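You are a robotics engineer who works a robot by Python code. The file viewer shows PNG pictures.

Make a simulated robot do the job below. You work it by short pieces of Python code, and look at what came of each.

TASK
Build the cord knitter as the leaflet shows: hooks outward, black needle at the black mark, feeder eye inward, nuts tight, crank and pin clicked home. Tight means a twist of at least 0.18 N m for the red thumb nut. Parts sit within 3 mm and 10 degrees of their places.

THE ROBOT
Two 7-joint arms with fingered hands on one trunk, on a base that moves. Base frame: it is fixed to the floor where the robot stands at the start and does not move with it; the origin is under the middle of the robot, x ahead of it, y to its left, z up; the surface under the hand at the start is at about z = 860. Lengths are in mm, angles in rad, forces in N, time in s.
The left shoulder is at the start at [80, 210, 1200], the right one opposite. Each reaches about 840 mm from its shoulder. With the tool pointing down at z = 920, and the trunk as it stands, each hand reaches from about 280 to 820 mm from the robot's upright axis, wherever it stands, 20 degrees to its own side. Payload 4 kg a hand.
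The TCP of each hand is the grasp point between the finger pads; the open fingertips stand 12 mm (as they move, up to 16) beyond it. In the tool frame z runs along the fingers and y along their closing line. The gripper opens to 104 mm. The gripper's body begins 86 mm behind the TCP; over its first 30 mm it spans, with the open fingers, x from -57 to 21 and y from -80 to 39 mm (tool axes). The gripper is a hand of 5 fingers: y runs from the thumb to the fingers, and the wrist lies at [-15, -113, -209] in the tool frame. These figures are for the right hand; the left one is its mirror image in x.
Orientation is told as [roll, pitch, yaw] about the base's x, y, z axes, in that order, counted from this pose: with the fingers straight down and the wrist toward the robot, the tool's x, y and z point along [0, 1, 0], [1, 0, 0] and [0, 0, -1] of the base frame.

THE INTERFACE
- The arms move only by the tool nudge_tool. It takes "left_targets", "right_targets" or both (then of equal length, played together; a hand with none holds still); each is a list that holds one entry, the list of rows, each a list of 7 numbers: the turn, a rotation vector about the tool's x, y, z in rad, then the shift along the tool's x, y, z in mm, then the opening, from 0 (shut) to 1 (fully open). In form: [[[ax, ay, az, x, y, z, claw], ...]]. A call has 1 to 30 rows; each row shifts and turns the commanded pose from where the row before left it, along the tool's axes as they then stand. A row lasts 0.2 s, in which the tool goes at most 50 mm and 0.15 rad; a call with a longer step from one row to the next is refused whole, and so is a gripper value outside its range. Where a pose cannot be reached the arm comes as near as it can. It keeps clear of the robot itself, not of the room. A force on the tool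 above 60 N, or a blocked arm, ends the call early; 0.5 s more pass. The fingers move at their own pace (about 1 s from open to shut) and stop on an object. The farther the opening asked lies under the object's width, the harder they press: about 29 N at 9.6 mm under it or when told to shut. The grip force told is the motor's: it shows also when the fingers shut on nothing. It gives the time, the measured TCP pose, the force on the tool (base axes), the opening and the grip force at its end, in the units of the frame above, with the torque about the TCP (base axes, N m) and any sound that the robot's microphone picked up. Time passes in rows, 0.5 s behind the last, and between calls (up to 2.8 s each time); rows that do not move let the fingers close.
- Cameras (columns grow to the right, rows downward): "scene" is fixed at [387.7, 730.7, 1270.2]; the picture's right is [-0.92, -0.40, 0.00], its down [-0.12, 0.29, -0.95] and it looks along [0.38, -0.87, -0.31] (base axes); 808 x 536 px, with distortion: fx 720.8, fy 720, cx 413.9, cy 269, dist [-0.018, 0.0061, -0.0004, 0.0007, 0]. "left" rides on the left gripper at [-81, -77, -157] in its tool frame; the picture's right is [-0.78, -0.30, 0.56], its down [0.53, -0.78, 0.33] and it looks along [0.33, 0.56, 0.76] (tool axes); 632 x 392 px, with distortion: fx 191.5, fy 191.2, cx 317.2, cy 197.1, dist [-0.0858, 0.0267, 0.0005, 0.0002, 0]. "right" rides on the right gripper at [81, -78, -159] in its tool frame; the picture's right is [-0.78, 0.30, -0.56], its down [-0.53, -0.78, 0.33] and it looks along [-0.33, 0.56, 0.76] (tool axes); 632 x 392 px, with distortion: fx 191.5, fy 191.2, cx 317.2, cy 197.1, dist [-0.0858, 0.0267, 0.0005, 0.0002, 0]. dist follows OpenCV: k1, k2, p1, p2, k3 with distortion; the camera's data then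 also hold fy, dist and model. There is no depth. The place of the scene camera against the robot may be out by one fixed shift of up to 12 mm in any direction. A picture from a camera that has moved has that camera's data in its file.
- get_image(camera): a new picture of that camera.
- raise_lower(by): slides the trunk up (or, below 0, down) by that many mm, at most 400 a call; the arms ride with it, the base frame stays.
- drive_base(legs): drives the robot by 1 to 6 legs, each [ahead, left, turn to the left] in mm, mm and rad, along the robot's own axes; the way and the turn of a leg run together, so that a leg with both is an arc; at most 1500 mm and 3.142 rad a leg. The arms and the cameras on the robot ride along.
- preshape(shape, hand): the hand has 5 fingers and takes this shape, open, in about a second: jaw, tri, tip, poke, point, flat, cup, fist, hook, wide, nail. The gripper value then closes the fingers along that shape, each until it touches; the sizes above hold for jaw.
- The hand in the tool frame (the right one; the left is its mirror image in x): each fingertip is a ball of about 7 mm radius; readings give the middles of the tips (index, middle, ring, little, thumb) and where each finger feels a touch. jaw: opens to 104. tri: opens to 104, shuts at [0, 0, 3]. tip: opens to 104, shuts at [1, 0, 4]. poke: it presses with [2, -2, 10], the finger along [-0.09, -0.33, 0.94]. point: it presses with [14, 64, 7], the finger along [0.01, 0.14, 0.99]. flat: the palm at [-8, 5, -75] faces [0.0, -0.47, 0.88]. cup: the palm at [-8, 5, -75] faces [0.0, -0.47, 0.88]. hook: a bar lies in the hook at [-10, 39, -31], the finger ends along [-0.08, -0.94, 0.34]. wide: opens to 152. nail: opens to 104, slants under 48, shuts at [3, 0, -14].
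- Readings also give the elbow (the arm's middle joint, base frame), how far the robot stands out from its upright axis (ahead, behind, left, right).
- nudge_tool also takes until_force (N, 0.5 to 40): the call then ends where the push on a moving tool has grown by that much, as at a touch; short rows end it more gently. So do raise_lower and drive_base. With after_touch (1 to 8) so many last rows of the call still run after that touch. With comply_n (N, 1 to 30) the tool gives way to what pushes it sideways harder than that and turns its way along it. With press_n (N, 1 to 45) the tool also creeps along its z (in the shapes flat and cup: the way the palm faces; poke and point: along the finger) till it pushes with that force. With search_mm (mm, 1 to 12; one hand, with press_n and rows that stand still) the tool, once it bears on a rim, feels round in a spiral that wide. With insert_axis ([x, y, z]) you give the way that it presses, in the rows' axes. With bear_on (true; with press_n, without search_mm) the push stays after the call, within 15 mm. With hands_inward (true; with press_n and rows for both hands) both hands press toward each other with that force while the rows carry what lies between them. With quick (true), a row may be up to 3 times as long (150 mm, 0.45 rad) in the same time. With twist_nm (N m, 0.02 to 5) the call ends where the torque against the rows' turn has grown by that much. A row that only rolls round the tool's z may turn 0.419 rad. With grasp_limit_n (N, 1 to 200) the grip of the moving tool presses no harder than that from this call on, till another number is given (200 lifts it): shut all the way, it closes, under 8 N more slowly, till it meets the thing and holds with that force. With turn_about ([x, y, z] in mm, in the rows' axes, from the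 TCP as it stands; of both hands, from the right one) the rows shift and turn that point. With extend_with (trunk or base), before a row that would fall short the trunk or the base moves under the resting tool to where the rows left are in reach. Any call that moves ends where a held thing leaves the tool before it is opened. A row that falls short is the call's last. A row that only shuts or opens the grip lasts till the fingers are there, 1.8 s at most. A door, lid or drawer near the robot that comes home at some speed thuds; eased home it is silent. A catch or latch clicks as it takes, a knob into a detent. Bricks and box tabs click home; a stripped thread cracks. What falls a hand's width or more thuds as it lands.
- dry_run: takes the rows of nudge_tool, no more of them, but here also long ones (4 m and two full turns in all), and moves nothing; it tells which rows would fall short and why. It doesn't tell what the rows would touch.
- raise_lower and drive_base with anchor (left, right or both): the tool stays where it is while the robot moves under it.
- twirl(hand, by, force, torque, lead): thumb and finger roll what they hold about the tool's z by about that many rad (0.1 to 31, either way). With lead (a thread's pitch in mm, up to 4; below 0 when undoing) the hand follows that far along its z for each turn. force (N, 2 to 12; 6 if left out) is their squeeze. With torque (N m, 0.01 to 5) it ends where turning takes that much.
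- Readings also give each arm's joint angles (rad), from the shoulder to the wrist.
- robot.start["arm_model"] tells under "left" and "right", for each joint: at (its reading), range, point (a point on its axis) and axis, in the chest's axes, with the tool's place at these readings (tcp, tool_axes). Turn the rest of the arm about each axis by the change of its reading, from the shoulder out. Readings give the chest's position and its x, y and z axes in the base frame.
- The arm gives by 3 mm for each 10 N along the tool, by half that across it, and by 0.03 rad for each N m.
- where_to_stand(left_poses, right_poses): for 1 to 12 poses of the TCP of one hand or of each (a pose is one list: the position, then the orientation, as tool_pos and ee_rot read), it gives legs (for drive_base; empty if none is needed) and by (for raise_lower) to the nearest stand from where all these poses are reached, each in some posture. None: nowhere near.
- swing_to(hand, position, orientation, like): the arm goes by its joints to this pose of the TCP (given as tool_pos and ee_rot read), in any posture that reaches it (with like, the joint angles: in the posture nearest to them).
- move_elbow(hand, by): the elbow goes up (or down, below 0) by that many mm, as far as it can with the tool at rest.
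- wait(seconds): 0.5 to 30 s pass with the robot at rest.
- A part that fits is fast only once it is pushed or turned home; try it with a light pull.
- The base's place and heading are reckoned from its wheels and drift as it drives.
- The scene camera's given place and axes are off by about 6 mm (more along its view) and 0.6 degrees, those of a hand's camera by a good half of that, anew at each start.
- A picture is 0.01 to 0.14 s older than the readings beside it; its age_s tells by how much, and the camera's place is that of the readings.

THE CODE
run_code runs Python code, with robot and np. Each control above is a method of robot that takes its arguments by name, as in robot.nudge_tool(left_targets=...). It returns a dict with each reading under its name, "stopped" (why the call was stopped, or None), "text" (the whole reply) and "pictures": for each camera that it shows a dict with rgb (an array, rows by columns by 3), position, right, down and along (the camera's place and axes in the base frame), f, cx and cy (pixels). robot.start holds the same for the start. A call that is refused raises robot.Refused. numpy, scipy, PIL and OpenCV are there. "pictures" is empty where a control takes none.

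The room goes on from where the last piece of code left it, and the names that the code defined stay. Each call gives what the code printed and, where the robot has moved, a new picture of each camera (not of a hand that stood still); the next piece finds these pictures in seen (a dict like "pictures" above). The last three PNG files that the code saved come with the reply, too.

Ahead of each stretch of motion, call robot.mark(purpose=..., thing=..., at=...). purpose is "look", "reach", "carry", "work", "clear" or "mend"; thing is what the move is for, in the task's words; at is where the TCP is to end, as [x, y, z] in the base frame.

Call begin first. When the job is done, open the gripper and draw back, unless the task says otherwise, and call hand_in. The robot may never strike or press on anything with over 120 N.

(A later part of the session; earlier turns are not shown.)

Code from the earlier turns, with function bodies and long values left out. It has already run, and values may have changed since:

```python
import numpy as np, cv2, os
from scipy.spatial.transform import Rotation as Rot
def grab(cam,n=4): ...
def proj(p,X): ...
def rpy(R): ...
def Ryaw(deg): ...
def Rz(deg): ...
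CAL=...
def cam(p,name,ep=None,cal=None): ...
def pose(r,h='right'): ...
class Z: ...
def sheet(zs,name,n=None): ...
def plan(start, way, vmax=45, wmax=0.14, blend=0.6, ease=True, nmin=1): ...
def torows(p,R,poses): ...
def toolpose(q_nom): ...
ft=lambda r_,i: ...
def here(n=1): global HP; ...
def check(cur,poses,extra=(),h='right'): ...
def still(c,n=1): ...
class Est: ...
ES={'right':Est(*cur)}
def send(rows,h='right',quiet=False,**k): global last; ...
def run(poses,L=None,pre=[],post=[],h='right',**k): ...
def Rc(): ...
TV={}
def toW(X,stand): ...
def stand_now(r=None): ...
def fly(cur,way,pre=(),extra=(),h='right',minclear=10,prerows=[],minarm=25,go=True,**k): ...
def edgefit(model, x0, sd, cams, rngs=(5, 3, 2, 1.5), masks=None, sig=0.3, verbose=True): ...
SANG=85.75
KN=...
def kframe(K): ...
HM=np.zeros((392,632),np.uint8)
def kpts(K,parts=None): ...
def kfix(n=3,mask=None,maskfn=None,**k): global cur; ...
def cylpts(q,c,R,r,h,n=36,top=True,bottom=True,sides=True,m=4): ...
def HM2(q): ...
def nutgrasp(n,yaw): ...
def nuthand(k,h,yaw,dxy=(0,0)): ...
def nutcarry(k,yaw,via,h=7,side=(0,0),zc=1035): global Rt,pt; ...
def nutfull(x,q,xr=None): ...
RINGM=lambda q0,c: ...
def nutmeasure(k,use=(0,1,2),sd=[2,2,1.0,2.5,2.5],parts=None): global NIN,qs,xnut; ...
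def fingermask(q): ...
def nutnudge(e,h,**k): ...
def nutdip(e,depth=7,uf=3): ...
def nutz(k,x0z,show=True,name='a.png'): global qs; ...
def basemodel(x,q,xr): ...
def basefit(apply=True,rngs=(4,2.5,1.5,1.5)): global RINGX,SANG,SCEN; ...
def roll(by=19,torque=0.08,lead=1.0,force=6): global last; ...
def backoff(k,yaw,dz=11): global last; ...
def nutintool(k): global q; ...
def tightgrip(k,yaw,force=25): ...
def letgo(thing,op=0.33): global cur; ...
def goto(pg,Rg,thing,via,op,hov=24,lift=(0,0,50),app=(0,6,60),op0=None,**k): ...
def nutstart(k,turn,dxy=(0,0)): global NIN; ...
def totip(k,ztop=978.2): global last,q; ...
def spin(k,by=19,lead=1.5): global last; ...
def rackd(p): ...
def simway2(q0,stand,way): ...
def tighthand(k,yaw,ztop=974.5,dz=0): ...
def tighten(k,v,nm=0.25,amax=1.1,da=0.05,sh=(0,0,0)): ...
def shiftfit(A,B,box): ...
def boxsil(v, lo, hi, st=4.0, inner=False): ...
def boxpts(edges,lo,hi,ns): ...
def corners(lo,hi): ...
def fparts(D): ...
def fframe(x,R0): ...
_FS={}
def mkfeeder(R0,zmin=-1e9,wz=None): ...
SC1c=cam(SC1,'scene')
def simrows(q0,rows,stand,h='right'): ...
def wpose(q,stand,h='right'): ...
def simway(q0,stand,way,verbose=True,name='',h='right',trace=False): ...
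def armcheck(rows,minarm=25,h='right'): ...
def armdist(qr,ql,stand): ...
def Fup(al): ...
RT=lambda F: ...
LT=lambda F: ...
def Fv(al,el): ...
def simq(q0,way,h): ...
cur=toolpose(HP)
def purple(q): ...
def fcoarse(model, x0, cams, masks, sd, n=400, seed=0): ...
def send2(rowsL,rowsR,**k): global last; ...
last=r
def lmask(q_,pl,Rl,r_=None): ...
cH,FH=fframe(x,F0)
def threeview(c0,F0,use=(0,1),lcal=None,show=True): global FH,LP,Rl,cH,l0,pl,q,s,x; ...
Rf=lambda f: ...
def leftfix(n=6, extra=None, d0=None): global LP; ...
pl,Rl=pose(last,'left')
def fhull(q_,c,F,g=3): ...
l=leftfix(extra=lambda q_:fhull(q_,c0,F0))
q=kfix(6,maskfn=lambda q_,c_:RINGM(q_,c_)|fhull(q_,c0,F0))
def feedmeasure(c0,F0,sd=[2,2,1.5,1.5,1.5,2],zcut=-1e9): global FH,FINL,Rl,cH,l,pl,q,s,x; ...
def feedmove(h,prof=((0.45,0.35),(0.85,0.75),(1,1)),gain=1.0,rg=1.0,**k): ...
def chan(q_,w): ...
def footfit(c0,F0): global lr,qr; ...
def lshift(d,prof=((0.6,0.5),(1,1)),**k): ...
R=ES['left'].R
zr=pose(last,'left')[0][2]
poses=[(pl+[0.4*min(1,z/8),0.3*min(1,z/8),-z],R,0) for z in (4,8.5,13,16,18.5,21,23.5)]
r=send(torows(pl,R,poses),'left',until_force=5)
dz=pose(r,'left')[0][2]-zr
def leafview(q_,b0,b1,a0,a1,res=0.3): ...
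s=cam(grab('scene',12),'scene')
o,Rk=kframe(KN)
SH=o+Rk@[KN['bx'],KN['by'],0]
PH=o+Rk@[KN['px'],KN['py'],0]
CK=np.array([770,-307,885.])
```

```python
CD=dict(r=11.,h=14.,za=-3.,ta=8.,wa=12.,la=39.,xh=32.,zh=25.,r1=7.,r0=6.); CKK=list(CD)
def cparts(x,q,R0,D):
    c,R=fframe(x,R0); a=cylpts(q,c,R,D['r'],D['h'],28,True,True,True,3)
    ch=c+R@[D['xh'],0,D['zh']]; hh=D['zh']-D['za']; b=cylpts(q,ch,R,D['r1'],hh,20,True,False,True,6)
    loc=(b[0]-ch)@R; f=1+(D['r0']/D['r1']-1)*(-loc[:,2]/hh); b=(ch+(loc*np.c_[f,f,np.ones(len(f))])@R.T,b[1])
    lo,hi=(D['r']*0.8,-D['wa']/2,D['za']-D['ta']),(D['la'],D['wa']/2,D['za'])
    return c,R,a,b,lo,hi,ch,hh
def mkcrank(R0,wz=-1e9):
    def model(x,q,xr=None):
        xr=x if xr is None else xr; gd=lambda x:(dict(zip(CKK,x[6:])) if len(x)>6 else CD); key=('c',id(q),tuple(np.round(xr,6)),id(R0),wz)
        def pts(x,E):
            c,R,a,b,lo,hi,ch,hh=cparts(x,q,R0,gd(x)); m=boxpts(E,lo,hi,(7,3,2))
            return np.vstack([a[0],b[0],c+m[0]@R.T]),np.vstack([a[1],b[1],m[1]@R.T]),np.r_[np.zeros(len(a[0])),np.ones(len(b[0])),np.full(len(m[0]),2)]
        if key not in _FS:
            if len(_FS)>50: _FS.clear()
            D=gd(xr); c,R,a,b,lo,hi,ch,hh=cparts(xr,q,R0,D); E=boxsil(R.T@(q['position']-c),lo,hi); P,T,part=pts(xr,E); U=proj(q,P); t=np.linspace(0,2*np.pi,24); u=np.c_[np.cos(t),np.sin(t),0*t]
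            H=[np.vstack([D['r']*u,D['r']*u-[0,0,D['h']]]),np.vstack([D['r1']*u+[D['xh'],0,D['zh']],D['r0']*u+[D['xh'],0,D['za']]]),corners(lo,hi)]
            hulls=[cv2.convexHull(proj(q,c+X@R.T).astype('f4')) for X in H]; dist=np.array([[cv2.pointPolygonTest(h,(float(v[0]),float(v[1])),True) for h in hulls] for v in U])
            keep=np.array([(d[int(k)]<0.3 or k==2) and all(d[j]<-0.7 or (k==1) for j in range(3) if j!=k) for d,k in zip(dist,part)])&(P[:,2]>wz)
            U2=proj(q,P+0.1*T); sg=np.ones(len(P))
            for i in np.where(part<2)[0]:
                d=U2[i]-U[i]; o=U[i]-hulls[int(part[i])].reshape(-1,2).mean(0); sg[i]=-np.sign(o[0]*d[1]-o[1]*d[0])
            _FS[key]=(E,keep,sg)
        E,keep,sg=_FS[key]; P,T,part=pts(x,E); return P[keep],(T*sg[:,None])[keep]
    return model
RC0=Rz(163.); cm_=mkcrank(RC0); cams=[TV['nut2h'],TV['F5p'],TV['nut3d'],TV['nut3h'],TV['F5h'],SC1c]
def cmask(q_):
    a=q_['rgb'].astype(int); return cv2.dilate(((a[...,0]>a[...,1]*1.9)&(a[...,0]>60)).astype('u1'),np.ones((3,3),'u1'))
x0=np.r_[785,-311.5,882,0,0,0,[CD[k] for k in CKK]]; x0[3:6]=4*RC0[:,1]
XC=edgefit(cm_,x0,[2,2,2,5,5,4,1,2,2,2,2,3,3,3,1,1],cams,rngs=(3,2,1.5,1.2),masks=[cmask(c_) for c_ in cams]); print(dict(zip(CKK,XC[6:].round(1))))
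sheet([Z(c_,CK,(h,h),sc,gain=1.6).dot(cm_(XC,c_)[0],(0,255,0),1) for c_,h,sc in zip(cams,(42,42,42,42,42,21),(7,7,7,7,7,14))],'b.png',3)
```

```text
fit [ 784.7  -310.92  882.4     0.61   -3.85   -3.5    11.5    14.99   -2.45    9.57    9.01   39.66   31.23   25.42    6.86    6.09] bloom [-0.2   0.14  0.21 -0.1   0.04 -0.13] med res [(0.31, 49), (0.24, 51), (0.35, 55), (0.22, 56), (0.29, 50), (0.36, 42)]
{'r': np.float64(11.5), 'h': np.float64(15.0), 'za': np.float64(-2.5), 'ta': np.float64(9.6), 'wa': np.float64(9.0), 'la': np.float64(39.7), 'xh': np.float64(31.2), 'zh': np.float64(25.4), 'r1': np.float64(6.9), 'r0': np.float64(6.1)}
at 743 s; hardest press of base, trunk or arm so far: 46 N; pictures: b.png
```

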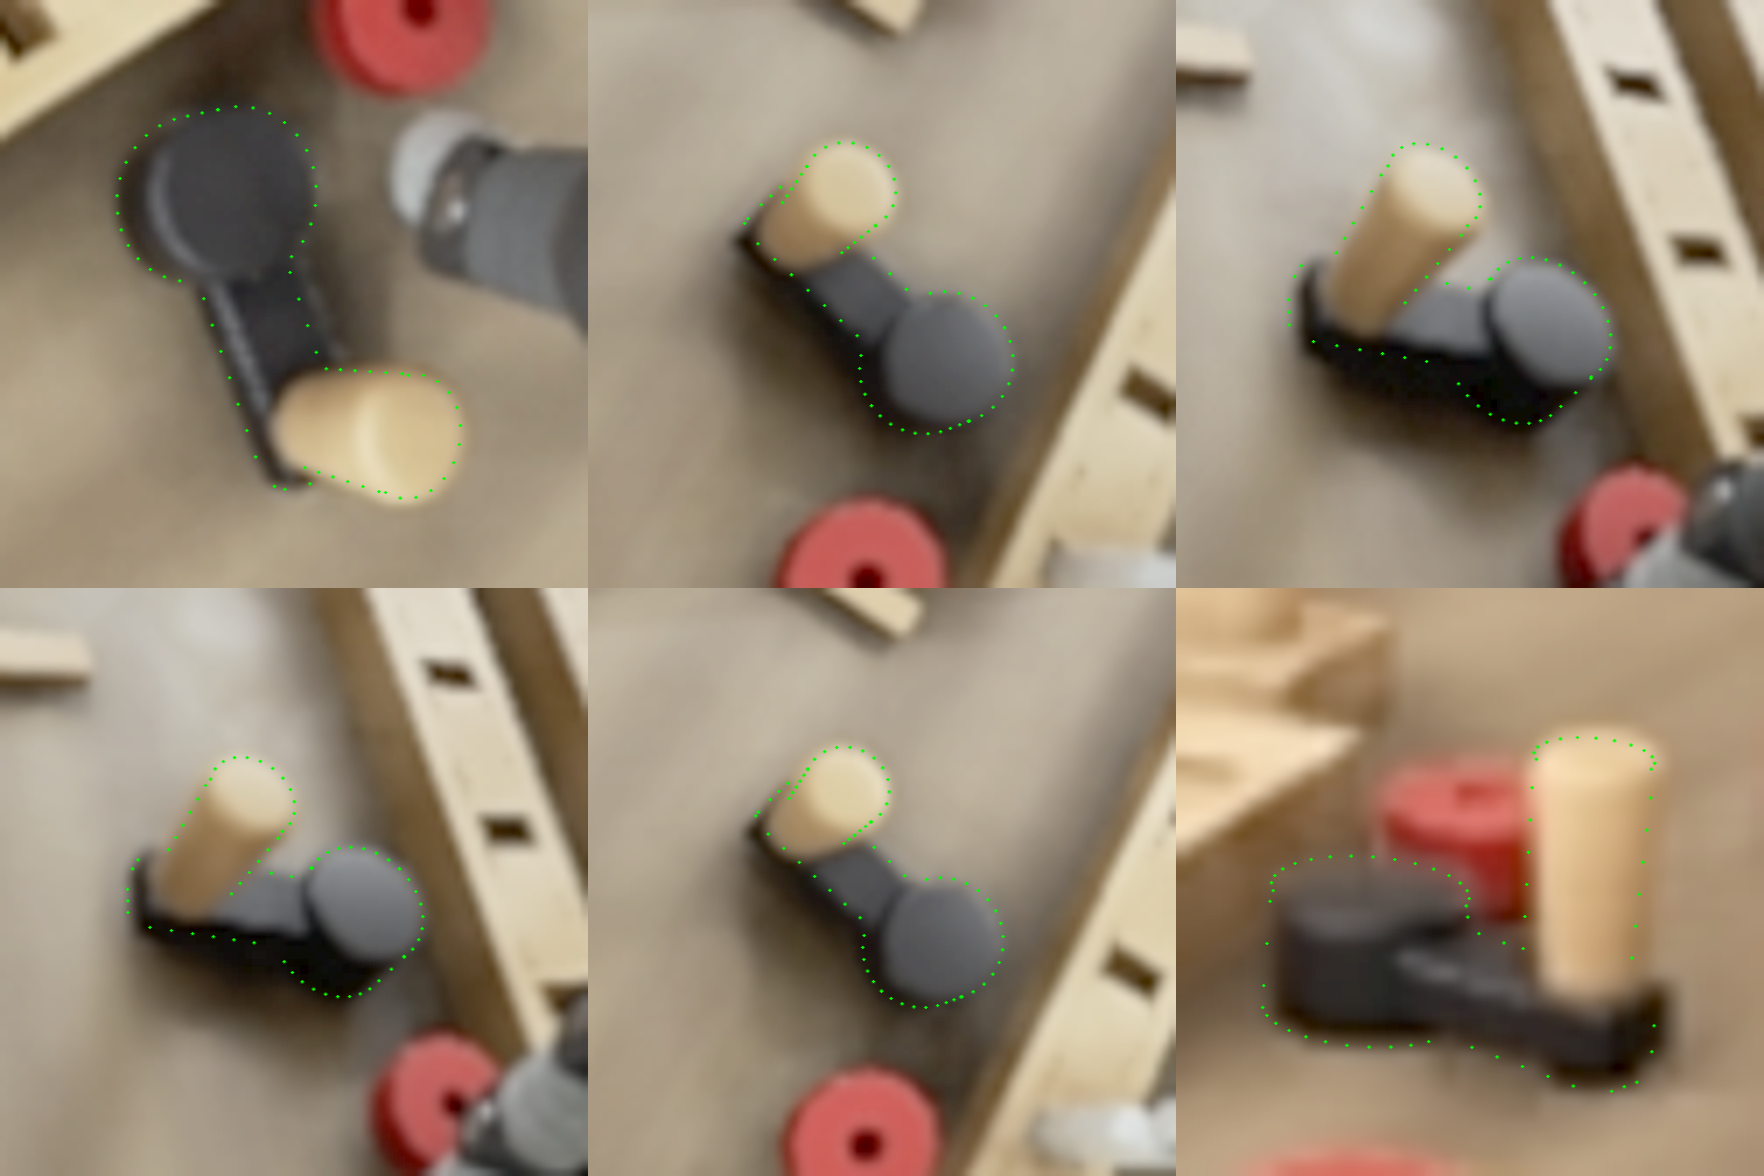

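```python
CD.update(r=11.,h=14.,za=-3.,ta=8.,wa=12.,la=39.,xh=32.,zh=25.3,r1=7.,r0=6.)
cC,RC=fframe(XC,RC0); ca=np.degrees(np.arctan2(RC[1,0],RC[0,0])); print(cC,ca)
Rg=Ryaw(ca+90-360); pg=np.r_[cC[:2],881.5]-Rg@[0,0,0]
q=kfix(3,maskfn=RINGM,verbose=False); ES['right']=Est(cur[0],Rc()); ES['right'].L=0; p,R=ES['right'].base(0)
rv=Rot.from_matrix(R.T@Rg).as_rotvec(); Rf=lambda f:R@Rot.from_rotvec(f*rv).as_matrix(); print(np.degrees(np.linalg.norm(rv)))
posesR=plan((p,R,0.45),[(np.array([680,-170,985.]),Rf(0.45),0.35),(pg+[-8,10,62],Rf(0.97),0.28),(pg+[0,0,32],Rg,0.28)],vmax=46,wmax=0.147,blend=0.8); rowsR=torows(p,R,posesR)
Rl=ES['left'].R; ES['left']=Est(pl,Rl); ES['left'].L=0
preL=[(pl+[0,0,1],Rl,0.25),(pl+[0,-1,10],Rl,0.33),(pl+[-2,-2,30],Rl,0.4)]
posesL=preL+plan(preL[-1],[(pl+[-25,5,70],Rl,0.5),(np.array([470,250,1140.]),Ryaw(-15),0.6)],vmax=35,blend=0.8); rowsL=torows(pl,Rl,posesL); rowsL+=still(0.6,len(rowsR)-len(rowsL))
st=stand_now(); oR=simrows(last['right_joint angles'],rowsR,st); oL=simrows(last['left_joint angles'],rowsL,st,'left')
for o_ in (oR,oL): print({k:(np.round(v,2) if not isinstance(v,str) else v) for k,v in o_.items() if k!='all'})
print(len(rowsR),len(rowsL),'leaflet',check(cur,posesR),'arms',[round(armdist(a[0],b[0],st)) for a,b in zip(oR['all'],oL['all'])])
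for (p_,R_,c),a in zip(posesR,oR['all']): print(p_.round(),toW(a[1][3],st).round(),a[0].round(1))
print(robot.dry_run(left_targets=[rowsL],right_targets=[rowsR])['text'])
qb=simway(oR['q'],st,[(pg,Rg),(pg+[0,0,60],Rg),((690,-150,975),Ryaw(-55)),(SH+[0,0,50],Ryaw(-5)),(SH+[0,0,2],Ryaw(-5))],name='crank on'); print(armdist(qb,oL['q'],st))
```

```text
[ 784.7  -310.92  882.4 ] 159.44696417930385
159.5606546988223
{'q': array([ 0.31,  0.8 ,  1.17,  1.16, -1.36, -1.54,  1.57]), 'err': np.float64(0.04), 'clear': np.float64(77.48), 'what': 'leaflet', 'elbow': array([ 534.58,  -76.01, 1119.18]), 'lim': np.float64(0.28)}
{'q': array([ 0.32,  1.11, -0.92,  1.5 ,  1.18, -1.49, -0.29]), 'err': np.float64(0.0), 'clear': np.float64(102.12), 'what': 'needles', 'elbow': array([ 105.88,  291.82, 1190.24]), 'lim': np.float64(0.52)}
21 21 leaflet 66.41478747241581 arms [155, 155, 158, 166, 187, 192, 200, 213, 230, 254, 280, 291, 286, 276, 264, 254, 248, 246, 245, 254, 260]
[658. -58. 971.] [ 383. -295. 1044.] [-1.  -0.3  1.8  1.6  1.3 -1.5 -0.3]
[660. -71. 973.] [ 366. -271. 1038.] [-0.8 -0.2  1.8  1.7  1.2 -1.5 -0.2]
[663. -85. 975.] [ 356. -235. 1034.] [-0.6 -0.1  1.7  1.8  1.  -1.6 -0.2]
[666. -98. 976.] [ 362. -168. 1036.] [-0.5  0.1  1.8  1.9  0.8 -1.7 -0.2]
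[ 668. -112.  978.] [ 363. -143. 1041.] [-0.5  0.2  1.9  1.9  0.6 -1.7 -0.2]
[ 671. -125.  980.] [ 363. -126. 1046.] [-0.6  0.3  2.   2.   0.5 -1.7 -0.1]
[ 674. -139.  981.] [ 362. -115. 1050.] [-0.6  0.3  2.   2.   0.4 -1.7 -0. ]
[ 676. -152.  983.] [ 361. -106. 1053.] [-0.6  0.3  2.   2.1  0.3 -1.7  0. ]
[ 679. -165.  984.] [ 360. -101. 1055.] [-0.6  0.4  2.   2.1  0.2 -1.6  0.1]
[ 686. -178.  982.] [ 361. -100. 1055.] [-0.6  0.4  1.9  2.1  0.  -1.6  0.3]
[ 696. -191.  978.] [ 365. -103. 1054.] [-0.6  0.4  1.8  2.1 -0.1 -1.6  0.4]
[ 705. -204.  974.] [ 373. -104. 1053.] [-0.5  0.4  1.7  2.1 -0.2 -1.6  0.5]
[ 714. -217.  970.] [ 385.  -99. 1056.] [-0.4  0.4  1.6  2.  -0.4 -1.6  0.7]
[ 724. -229.  966.] [ 400.  -89. 1061.] [-0.3  0.4  1.5  2.  -0.6 -1.6  0.8]
[ 733. -242.  962.] [ 418.  -77. 1069.] [-0.2  0.5  1.4  1.9 -0.7 -1.5  0.9]
[ 743. -255.  958.] [ 437.  -68. 1078.] [-0.1  0.6  1.3  1.8 -0.9 -1.5  1. ]
[ 752. -268.  954.] [ 458.  -62. 1088.] [-0.   0.6  1.3  1.7 -1.  -1.5  1.1]
[ 762. -280.  950.] [ 481.  -59. 1098.] [ 0.1  0.7  1.2  1.6 -1.1 -1.5  1.2]
[ 771. -293.  946.] [ 505.  -61. 1110.] [ 0.2  0.8  1.2  1.4 -1.3 -1.6  1.3]
[ 781. -306.  926.] [ 527.  -70. 1118.] [ 0.3  0.8  1.2  1.2 -1.3 -1.6  1.5]
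[ 785. -311.  914.] [ 535.  -76. 1119.] [ 0.3  0.8  1.2  1.2 -1.4 -1.5  1.6]
every row is in reach
left fingertips at the last pose, as now bent (base frame): [[479.0, 248.0, 1134.0], [470.0, 261.0, 1196.0], [473.0, 277.0, 1203.0], [474.0, 289.0, 1208.0], [459.0, 254.0, 1135.0]]
right fingertips at the last pose, as now bent (base frame): [[783.0, -342.0, 909.0], [766.0, -335.0, 909.0], [764.0, -295.0, 968.0], [755.0, -289.0, 975.0], [796.0, -281.0, 910.0]]
crank on     n 17 err 0.0 clear 69 leaflet  lim 0.26 elbow [ 350. -211. 1034.] q [-1.33  0.09  1.12  1.8  -0.68 -1.58  1.12]
147.73584833347405
at 743 s; hardest press of base, trunk or arm so far: 46 N; pictures: scene
```

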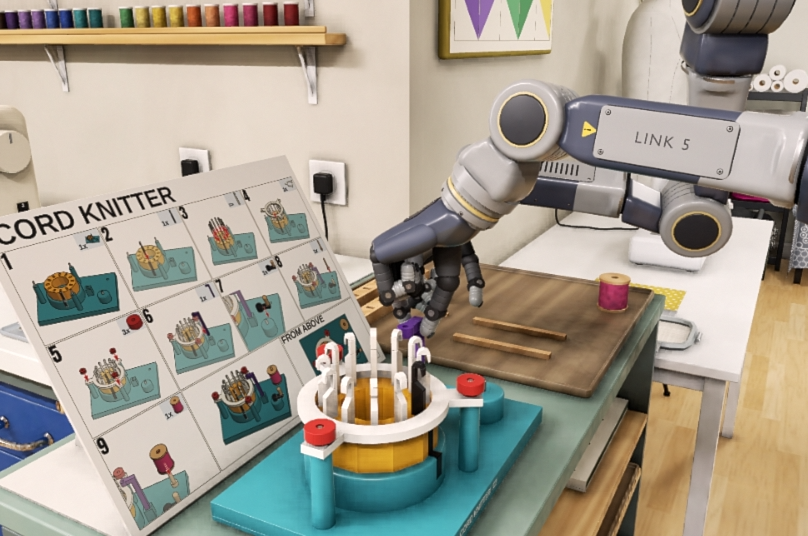

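```python
robot.mark(purpose='clear',thing='purple feeder',at=[470,250,1140])
r=send(still(0.25),'left',quiet=True); print(r.get('left_touch'),r['left_contact_force'],r['left_gripper_width'])
assert not r.get('left_touch')
robot.mark(purpose='reach',thing='black crank',at=pg.tolist())
r=send2(rowsL,rowsR)
here(5); q=cam(HP,'right'); cur=toolpose(HP); TV['ckh']=q; s=cam(grab('scene',5),'scene')
cm_=mkcrank(RC); x=edgefit(cm_,np.r_[cC,0,0,0],[3,3,0.5,0.5,0.5,1],[q],rngs=(3,2,1.5,1.2),masks=[HM|HM2(q)]); print('seen - known',x[:3]-cC,'hand - goal',cur[0]-pg)
z=Z(q,cC,(55,55),8,gain=1.4).dot(cm_(x,q)[0],(0,255,0),1)
for i in (0,1,4): z.ball(cur[0]+cur[1]@ft(last,i),7,(0,0,255))
sheet([z,Z(s,cC,(44,44),10)],'a.png')
```

```text
None [-0.1, 0.3, 0.0] 26.3
left [ 474.2  252.1 1137.7] [ -0.29  -0.29 -15.01] F [0.1, -0.3, 0.0] w 62.3 g 0.1 q [0.295, 1.105, -0.897, 1.48, 1.166, -1.492, -0.298] None
right [ 785.  -310.5  913.4] [  -0.23   -0.06 -110.58] F [0.3, -0.5, -0.7] w 28.4 g 0.0 q [0.314, 0.785, 1.141, 1.166, -1.342, -1.557, 1.564] None
t 749.0 stopped None None
fit [ 785.06 -308.66  882.4     0.02   -0.01    0.01] bloom [-0.08] med res [(0.08, 17)]
seen - known [0.37 2.27 0.01] hand - goal [-0.62  2.04 31.71]
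at 749 s; hardest press of base, trunk or arm so far: 46 N; pictures: scene, right, left, a.png
```

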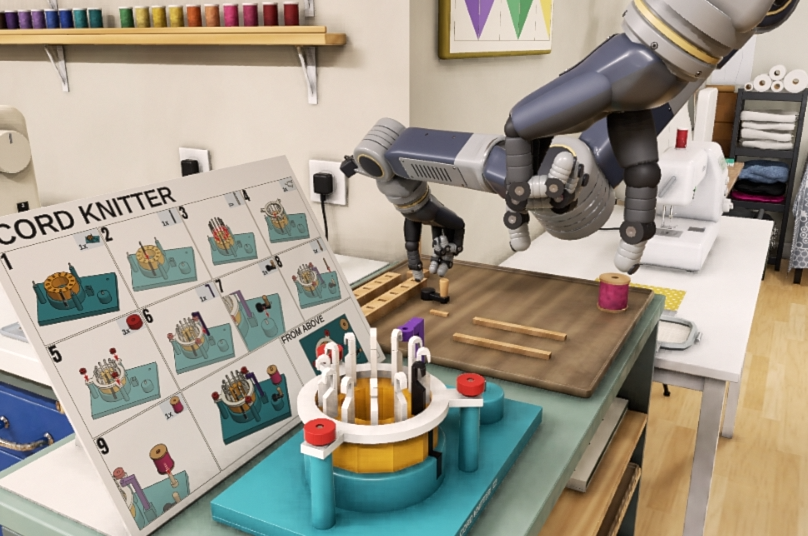

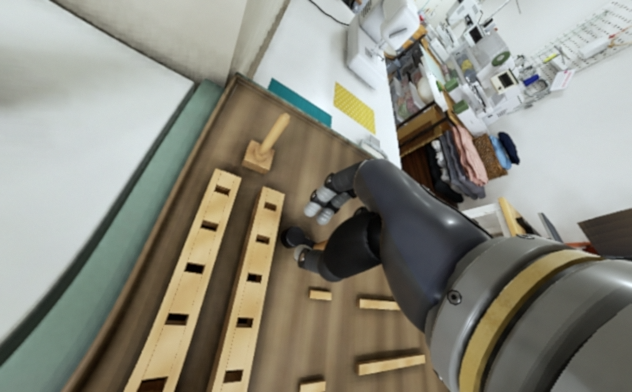

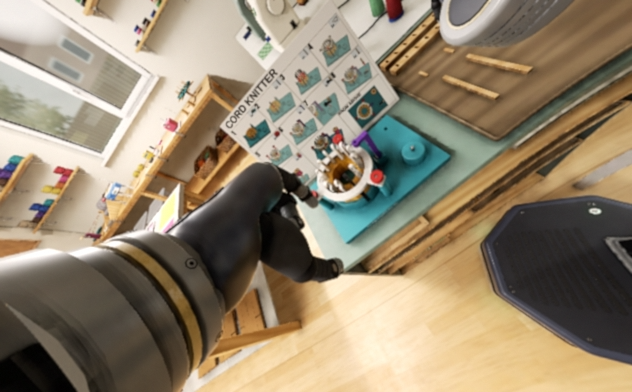

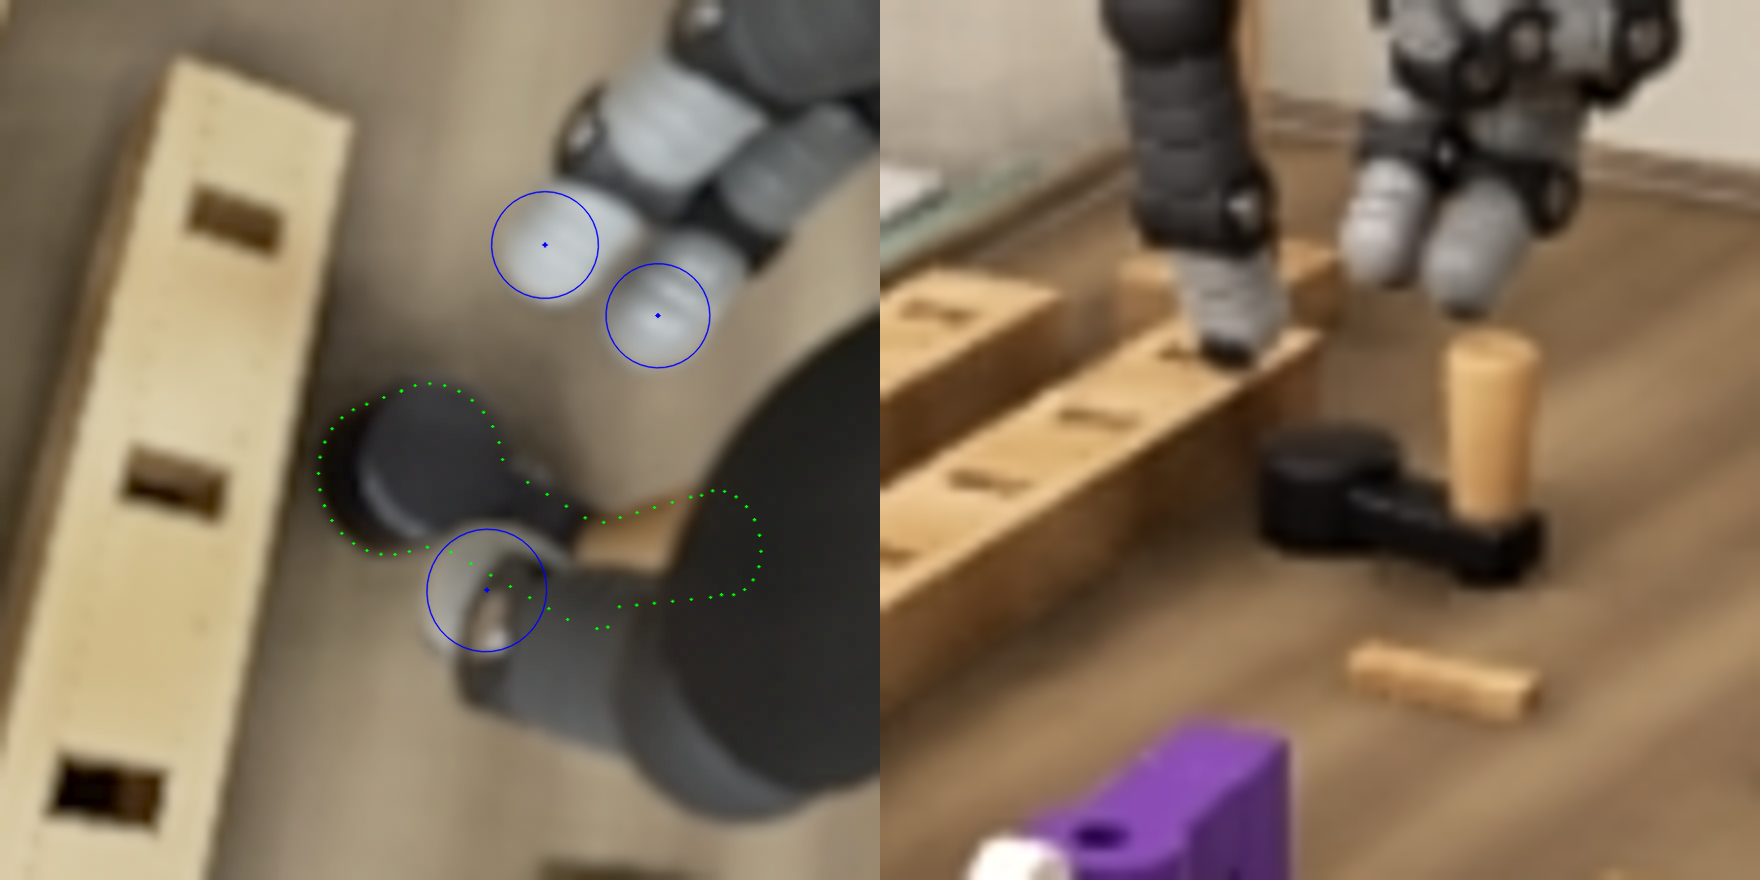

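```python
pgs=np.r_[x[:2],881.5]-Rg@[0,-0.8,0]
p=cur[0].copy(); p[2]=0.5*(p[2]+pose(last)[0][2]); ES['right']=Est(p,Rc()); ES['right'].L=0; R=Rc(); d=pgs-p; print(d)
r=run([(p+[l_*d[0],l_*d[1],a*d[2]],R,0.28) for a,l_ in ((0.14,0.6),(0.36,1),(0.58,1),(0.78,1),(0.93,1),(1,1))],L=5,until_force=3)
here(5); q=cam(HP,'right'); cur=toolpose(HP); TV['ckd']=q; s=cam(grab('scene',5),'scene')
x=edgefit(cm_,np.r_[x[:3],0,0,0],[3,3,0.7,0.5,0.5,1],[q],rngs=(3,2,1.5,1.2),masks=[HM|HM2(q)]); print('hub top in tool',cur[1].T@(x[:3]-cur[0]),r.get('right_touch'),r['right_fingertips'])
z=Z(q,cC,(44,44),10,gain=1.4).dot(cm_(x,q)[0],(0,255,0),1)
for i in (0,1,4): z.ball(cur[0]+cur[1]@ft(last,i),7,(0,0,255))
sheet([z,Z(s,cC,(44,44),10)],'a.png')
```

```text
[  0.71  -0.52 -31.81]
t 751.2 stop None pos [ 786.4 -311.6  881.2] rpy [  -0.34    0.   -110.47] F [-0.2, 0.0, 0.4] M [0.03, -0.01, 0.02] w 28.4 g 0.0 elbow [532.7, -86.2, 1101.4] q [0.344, 0.757, 1.143, 1.075, -1.325, -1.503, 1.637] tips [9.2, 22.1, 4.0] [0.3, -22.6, 2.9] {"right joints allow a turn about the tool's z of": [1.396, -4.712], 'hardest press of base, trunk or arm so far': '46 N', 'stops so far': 1}
fit [ 785.06 -308.66  882.4     0.      0.      0.  ] bloom [0.] med res [(None, 0)]
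hub top in tool [-0.89 -2.24 -1.43] None [[9.2, 22.1, 4.0], [-9.5, 21.9, 3.0], [-25.1, -6.5, -55.1], [-36.4, -8.8, -61.4], [0.3, -22.6, 2.9]]
at 751 s; hardest press of base, trunk or arm so far: 46 N; pictures: scene, right, a.png
```

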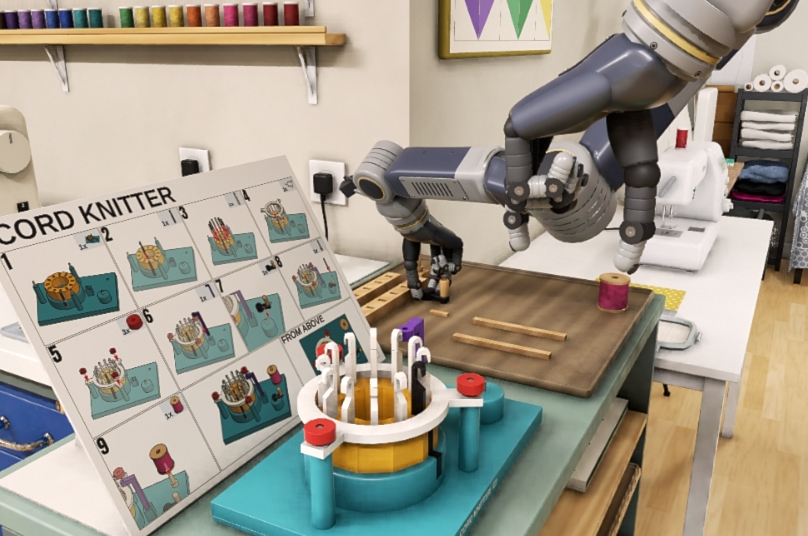

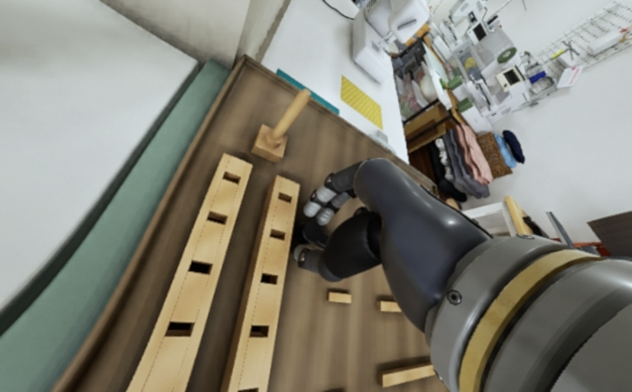

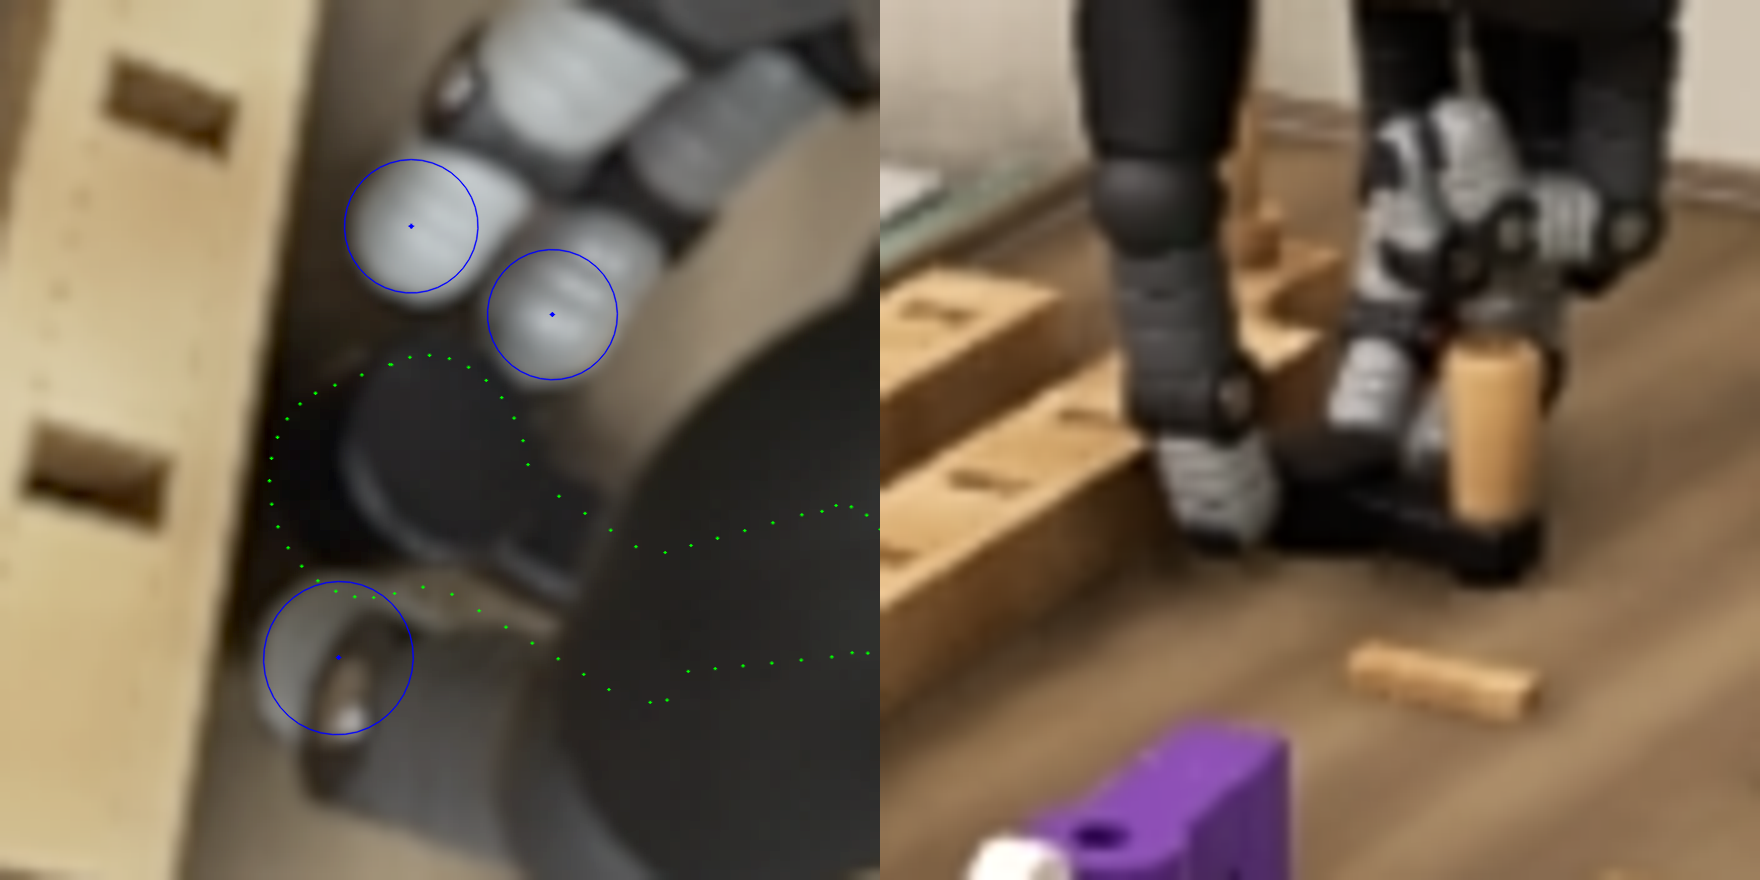

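```python
r=send(still(0.0)*2,grasp_limit_n=18); print(r['right_fingertips'],r.get('right_touch'))
here(6); q=cam(HP,'right'); cur=toolpose(HP); s=cam(grab('scene',6),'scene')
z=Z(q,cC,(44,44),10,gain=1.6)
for i in (0,1,4): z.ball(cur[0]+cur[1]@ft(last,i),7,(0,0,255))
sheet([z,Z(s,cC,(44,44),10).dot(cm_(np.r_[cC,0,0,0],s)[0],(0,255,0),1)],'a.png')
```

```text
t 752.3 stop None pos [ 786.4 -311.6  881.2] rpy [  -0.34    0.   -110.47] F [-0.2, -0.9, -0.4] M [-0.03, -0.02, 0.02] w 15.4 g 12.7 elbow [532.7, -86.2, 1101.4] q [0.344, 0.757, 1.143, 1.075, -1.325, -1.503, 1.635] tips [9.1, 15.3, 4.5] [0.4, -16.5, 2.1] {'left_mean force': [-0.24, -0.16, -0.05], 'right_mean force': [0.02, -0.09, -0.05], 'right_touch': [[7.6, 11.4, 3.0], [-6.1, 11.8, 2.9], None, None, [0.1, -10.5, 3.8]], "right joints allow a turn about the tool's z of": [1.396, -4.712], 'hardest press of base, trunk or arm so far': '46 N', 'stops so far': 1}
[[9.1, 15.3, 4.5], [-8.0, 16.1, 5.5], [-25.5, -6.9, -58.0], [-36.0, -7.9, -63.8], [0.4, -16.5, 2.1]] [[7.6, 11.4, 3.0], [-6.1, 11.8, 2.9], None, None, [0.1, -10.5, 3.8]]
at 752 s; hardest press of base, trunk or arm so far: 46 N; pictures: scene, right, a.png
```

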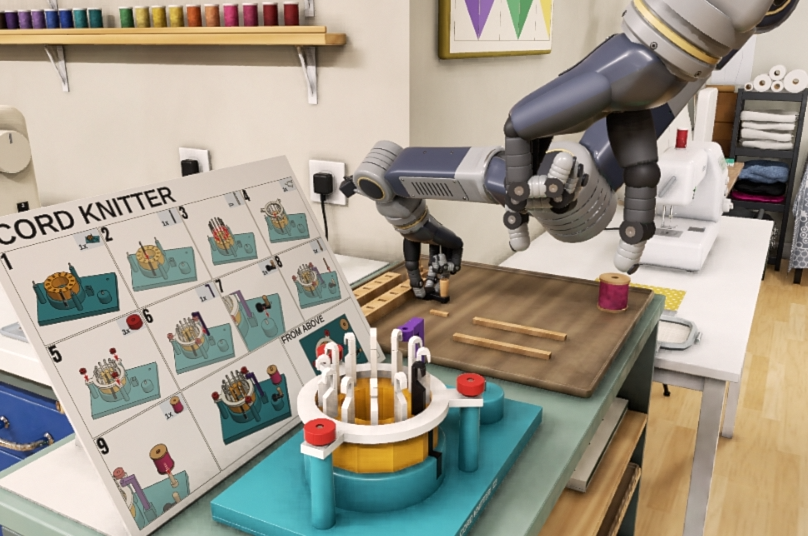

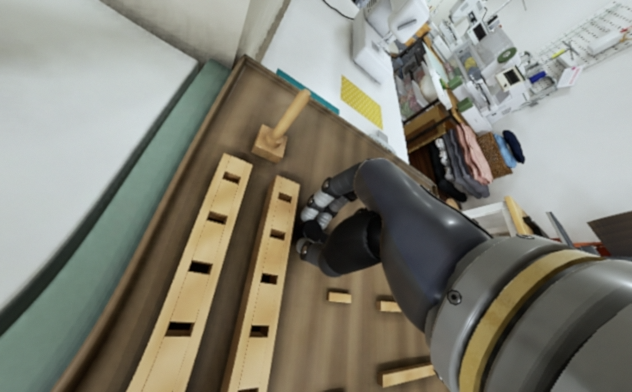

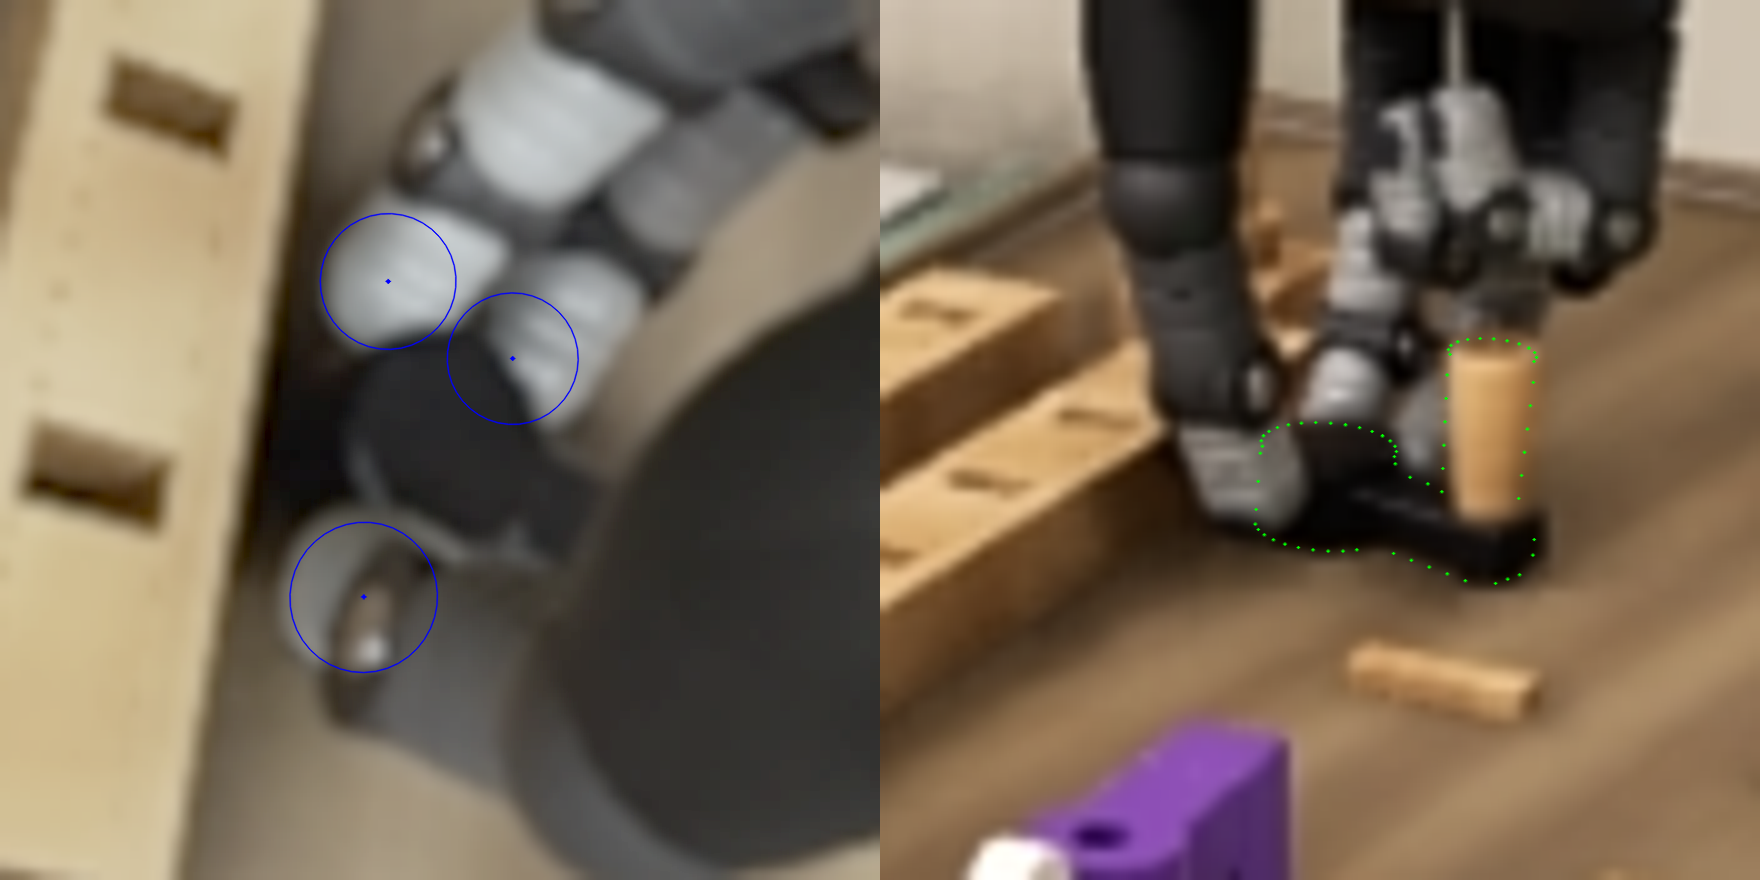

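```python
RCm=Rot.from_rotvec(np.radians(3.0)*Rz(ca)[:,1]).as_matrix()@Rz(ca)
CIN=(np.array([-0.3,0.4,-1.3]),cur[1].T@RCm); Cf=Rz(SANG-180)
Rt=Cf@CIN[1].T; pt=SH+[0,0,14+8]-Rt@CIN[0]; print(pt,np.degrees(rpy(Rt)))
ES['right']=Est(cur[0],Rc()); ES['right'].L=0; p,R=ES['right'].base(0); rv=Rot.from_matrix(R.T@Rt).as_rotvec(); Rf=lambda f:R@Rot.from_rotvec(f*rv).as_matrix()
robot.mark(purpose='carry',thing='black crank',at=(pt-[0,0,20]).tolist())
way=[(p+[-8,6,55],Rf(0.03),0),(np.array([680,-140,975.]),Rf(0.58),0),(pt+[3,-12,30],Rf(0.98),0),(pt,Rt,0)]
poses=fly(cur,way,pre=[(p+[0,0,5],R,0),(p+[-1,0,18],R,0)],blend=0.6,wmax=0.147,go=False)
o=simrows(last['right_joint angles'],torows(p,R,poses),stand_now()); print(min(armdist(a[0],last['left_joint angles'],stand_now()) for a in o['all']))
r=fly(cur,way,pre=[(p+[0,0,5],R,0),(p+[-1,0,18],R,0)],blend=0.6,wmax=0.147); print(r.get('right_touch'))
def chull(q_,c,F,g=3):
    m=np.zeros(q_['rgb'].shape[:2],np.uint8)
    for lo,hi in (((-11-g,-11-g,-14-g),(11+g,11+g,g)),((0,-6-g,-11-g),(39+g,6+g,-3+g)),((25-g,-7-g,-3),(39+g,7+g,26+g))): cv2.fillConvexPoly(m,cv2.convexHull(proj(q_,c+corners(lo,hi)@F.T).round().astype('i4')),1)
    return m
FEED=(np.array([642.5,101.5,1004.2]),Fup(SANG))
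KM=lambda q_,c_:RINGM(q_,c_)|fhull(q_,*FEED)
q=kfix(6,maskfn=lambda q_,c_:KM(q_,c_)|chull(q_,c_[0]+c_[1]@CIN[0],c_[1]@CIN[1])|HM2(q_)); c0,F0=cur[0]+cur[1]@CIN[0],cur[1]@CIN[1]; s=cam(grab('scene',6),'scene'); l=leftfix(6,extra=lambda q_:fhull(q_,*FEED)|chull(q_,c0,F0)|fingermask(q_))
cm_=mkcrank(F0); x=np.r_[c0,0,0,0]; P_,T_,nm=kpts(KN,['boss'])
sheet([Z(q_,c0-[0,0,8],(h,h),sc,gain=1.3).dot(cm_(x,q_)[0],(0,255,0),1).dot(P_,(255,0,255),1).circ(SH,3.5,(255,0,0)) for q_,h,sc in ((q,38,8),(s,50,6),(l,25,12))],'a.png')
```

```text
[587.62  50.03 942.39] [-3.18  0.07 -5.  ]
17 rows; leaflet clearance 68; every row is in reach
arm: err 0.0 clear 72 (leaflet) lim 0.20 elbow [ 341. -187. 1034.] q [-1.16  0.17  0.96  1.83 -0.76 -1.66  1.01]
126.00421812079304
17 rows; leaflet clearance 68; every row is in reach
arm: err 0.0 clear 72 (leaflet) lim 0.20 elbow [ 341. -187. 1034.] q [-1.16  0.17  0.96  1.83 -0.76 -1.66  1.01]
t 756.8 stop None pos [590.2  49.7 942.9] rpy [-3.21  0.17 -5.33] F [-0.2, 0.4, 0.5] M [0.02, 0.02, 0.02] w 15.3 g 18.3 elbow [341.4, -186.7, 1031.5] q [-1.169, 0.182, 0.986, 1.822, -0.768, -1.655, 1.005] tips [7.8, 14.0, 3.6] [0.3, -15.3, 3.0] {'right_touch': [[7.0, 9.7, 3.3], [-7.4, 10.8, 2.6], None, None, [-0.2, -11.4, 3.0]], "right joints allow a turn about the tool's z of": [2.618, -1.222], 'hardest press of base, trunk or arm so far': '46 N', 'stops so far': 1}
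[[7.0, 9.7, 3.3], [-7.4, 10.8, 2.6], None, None, [-0.2, -11.4, 3.0]]
cam [ 0.05 -0.06 -0.02] [ 0.93 -0.41 -0.93] {'boss': (17, 0.56), 'pin': (7, 0.08), 'plate': (37, 0.1), 'so': (3, 0.08)}
cam [-0.12  0.06 -0.01] [ 2.44 -1.12  0.7 ] {'boss': (23, 0.5), 'plate': (52, 0.07)}
at 757 s; hardest press of base, trunk or arm so far: 46 N; pictures: scene, right, a.png
```

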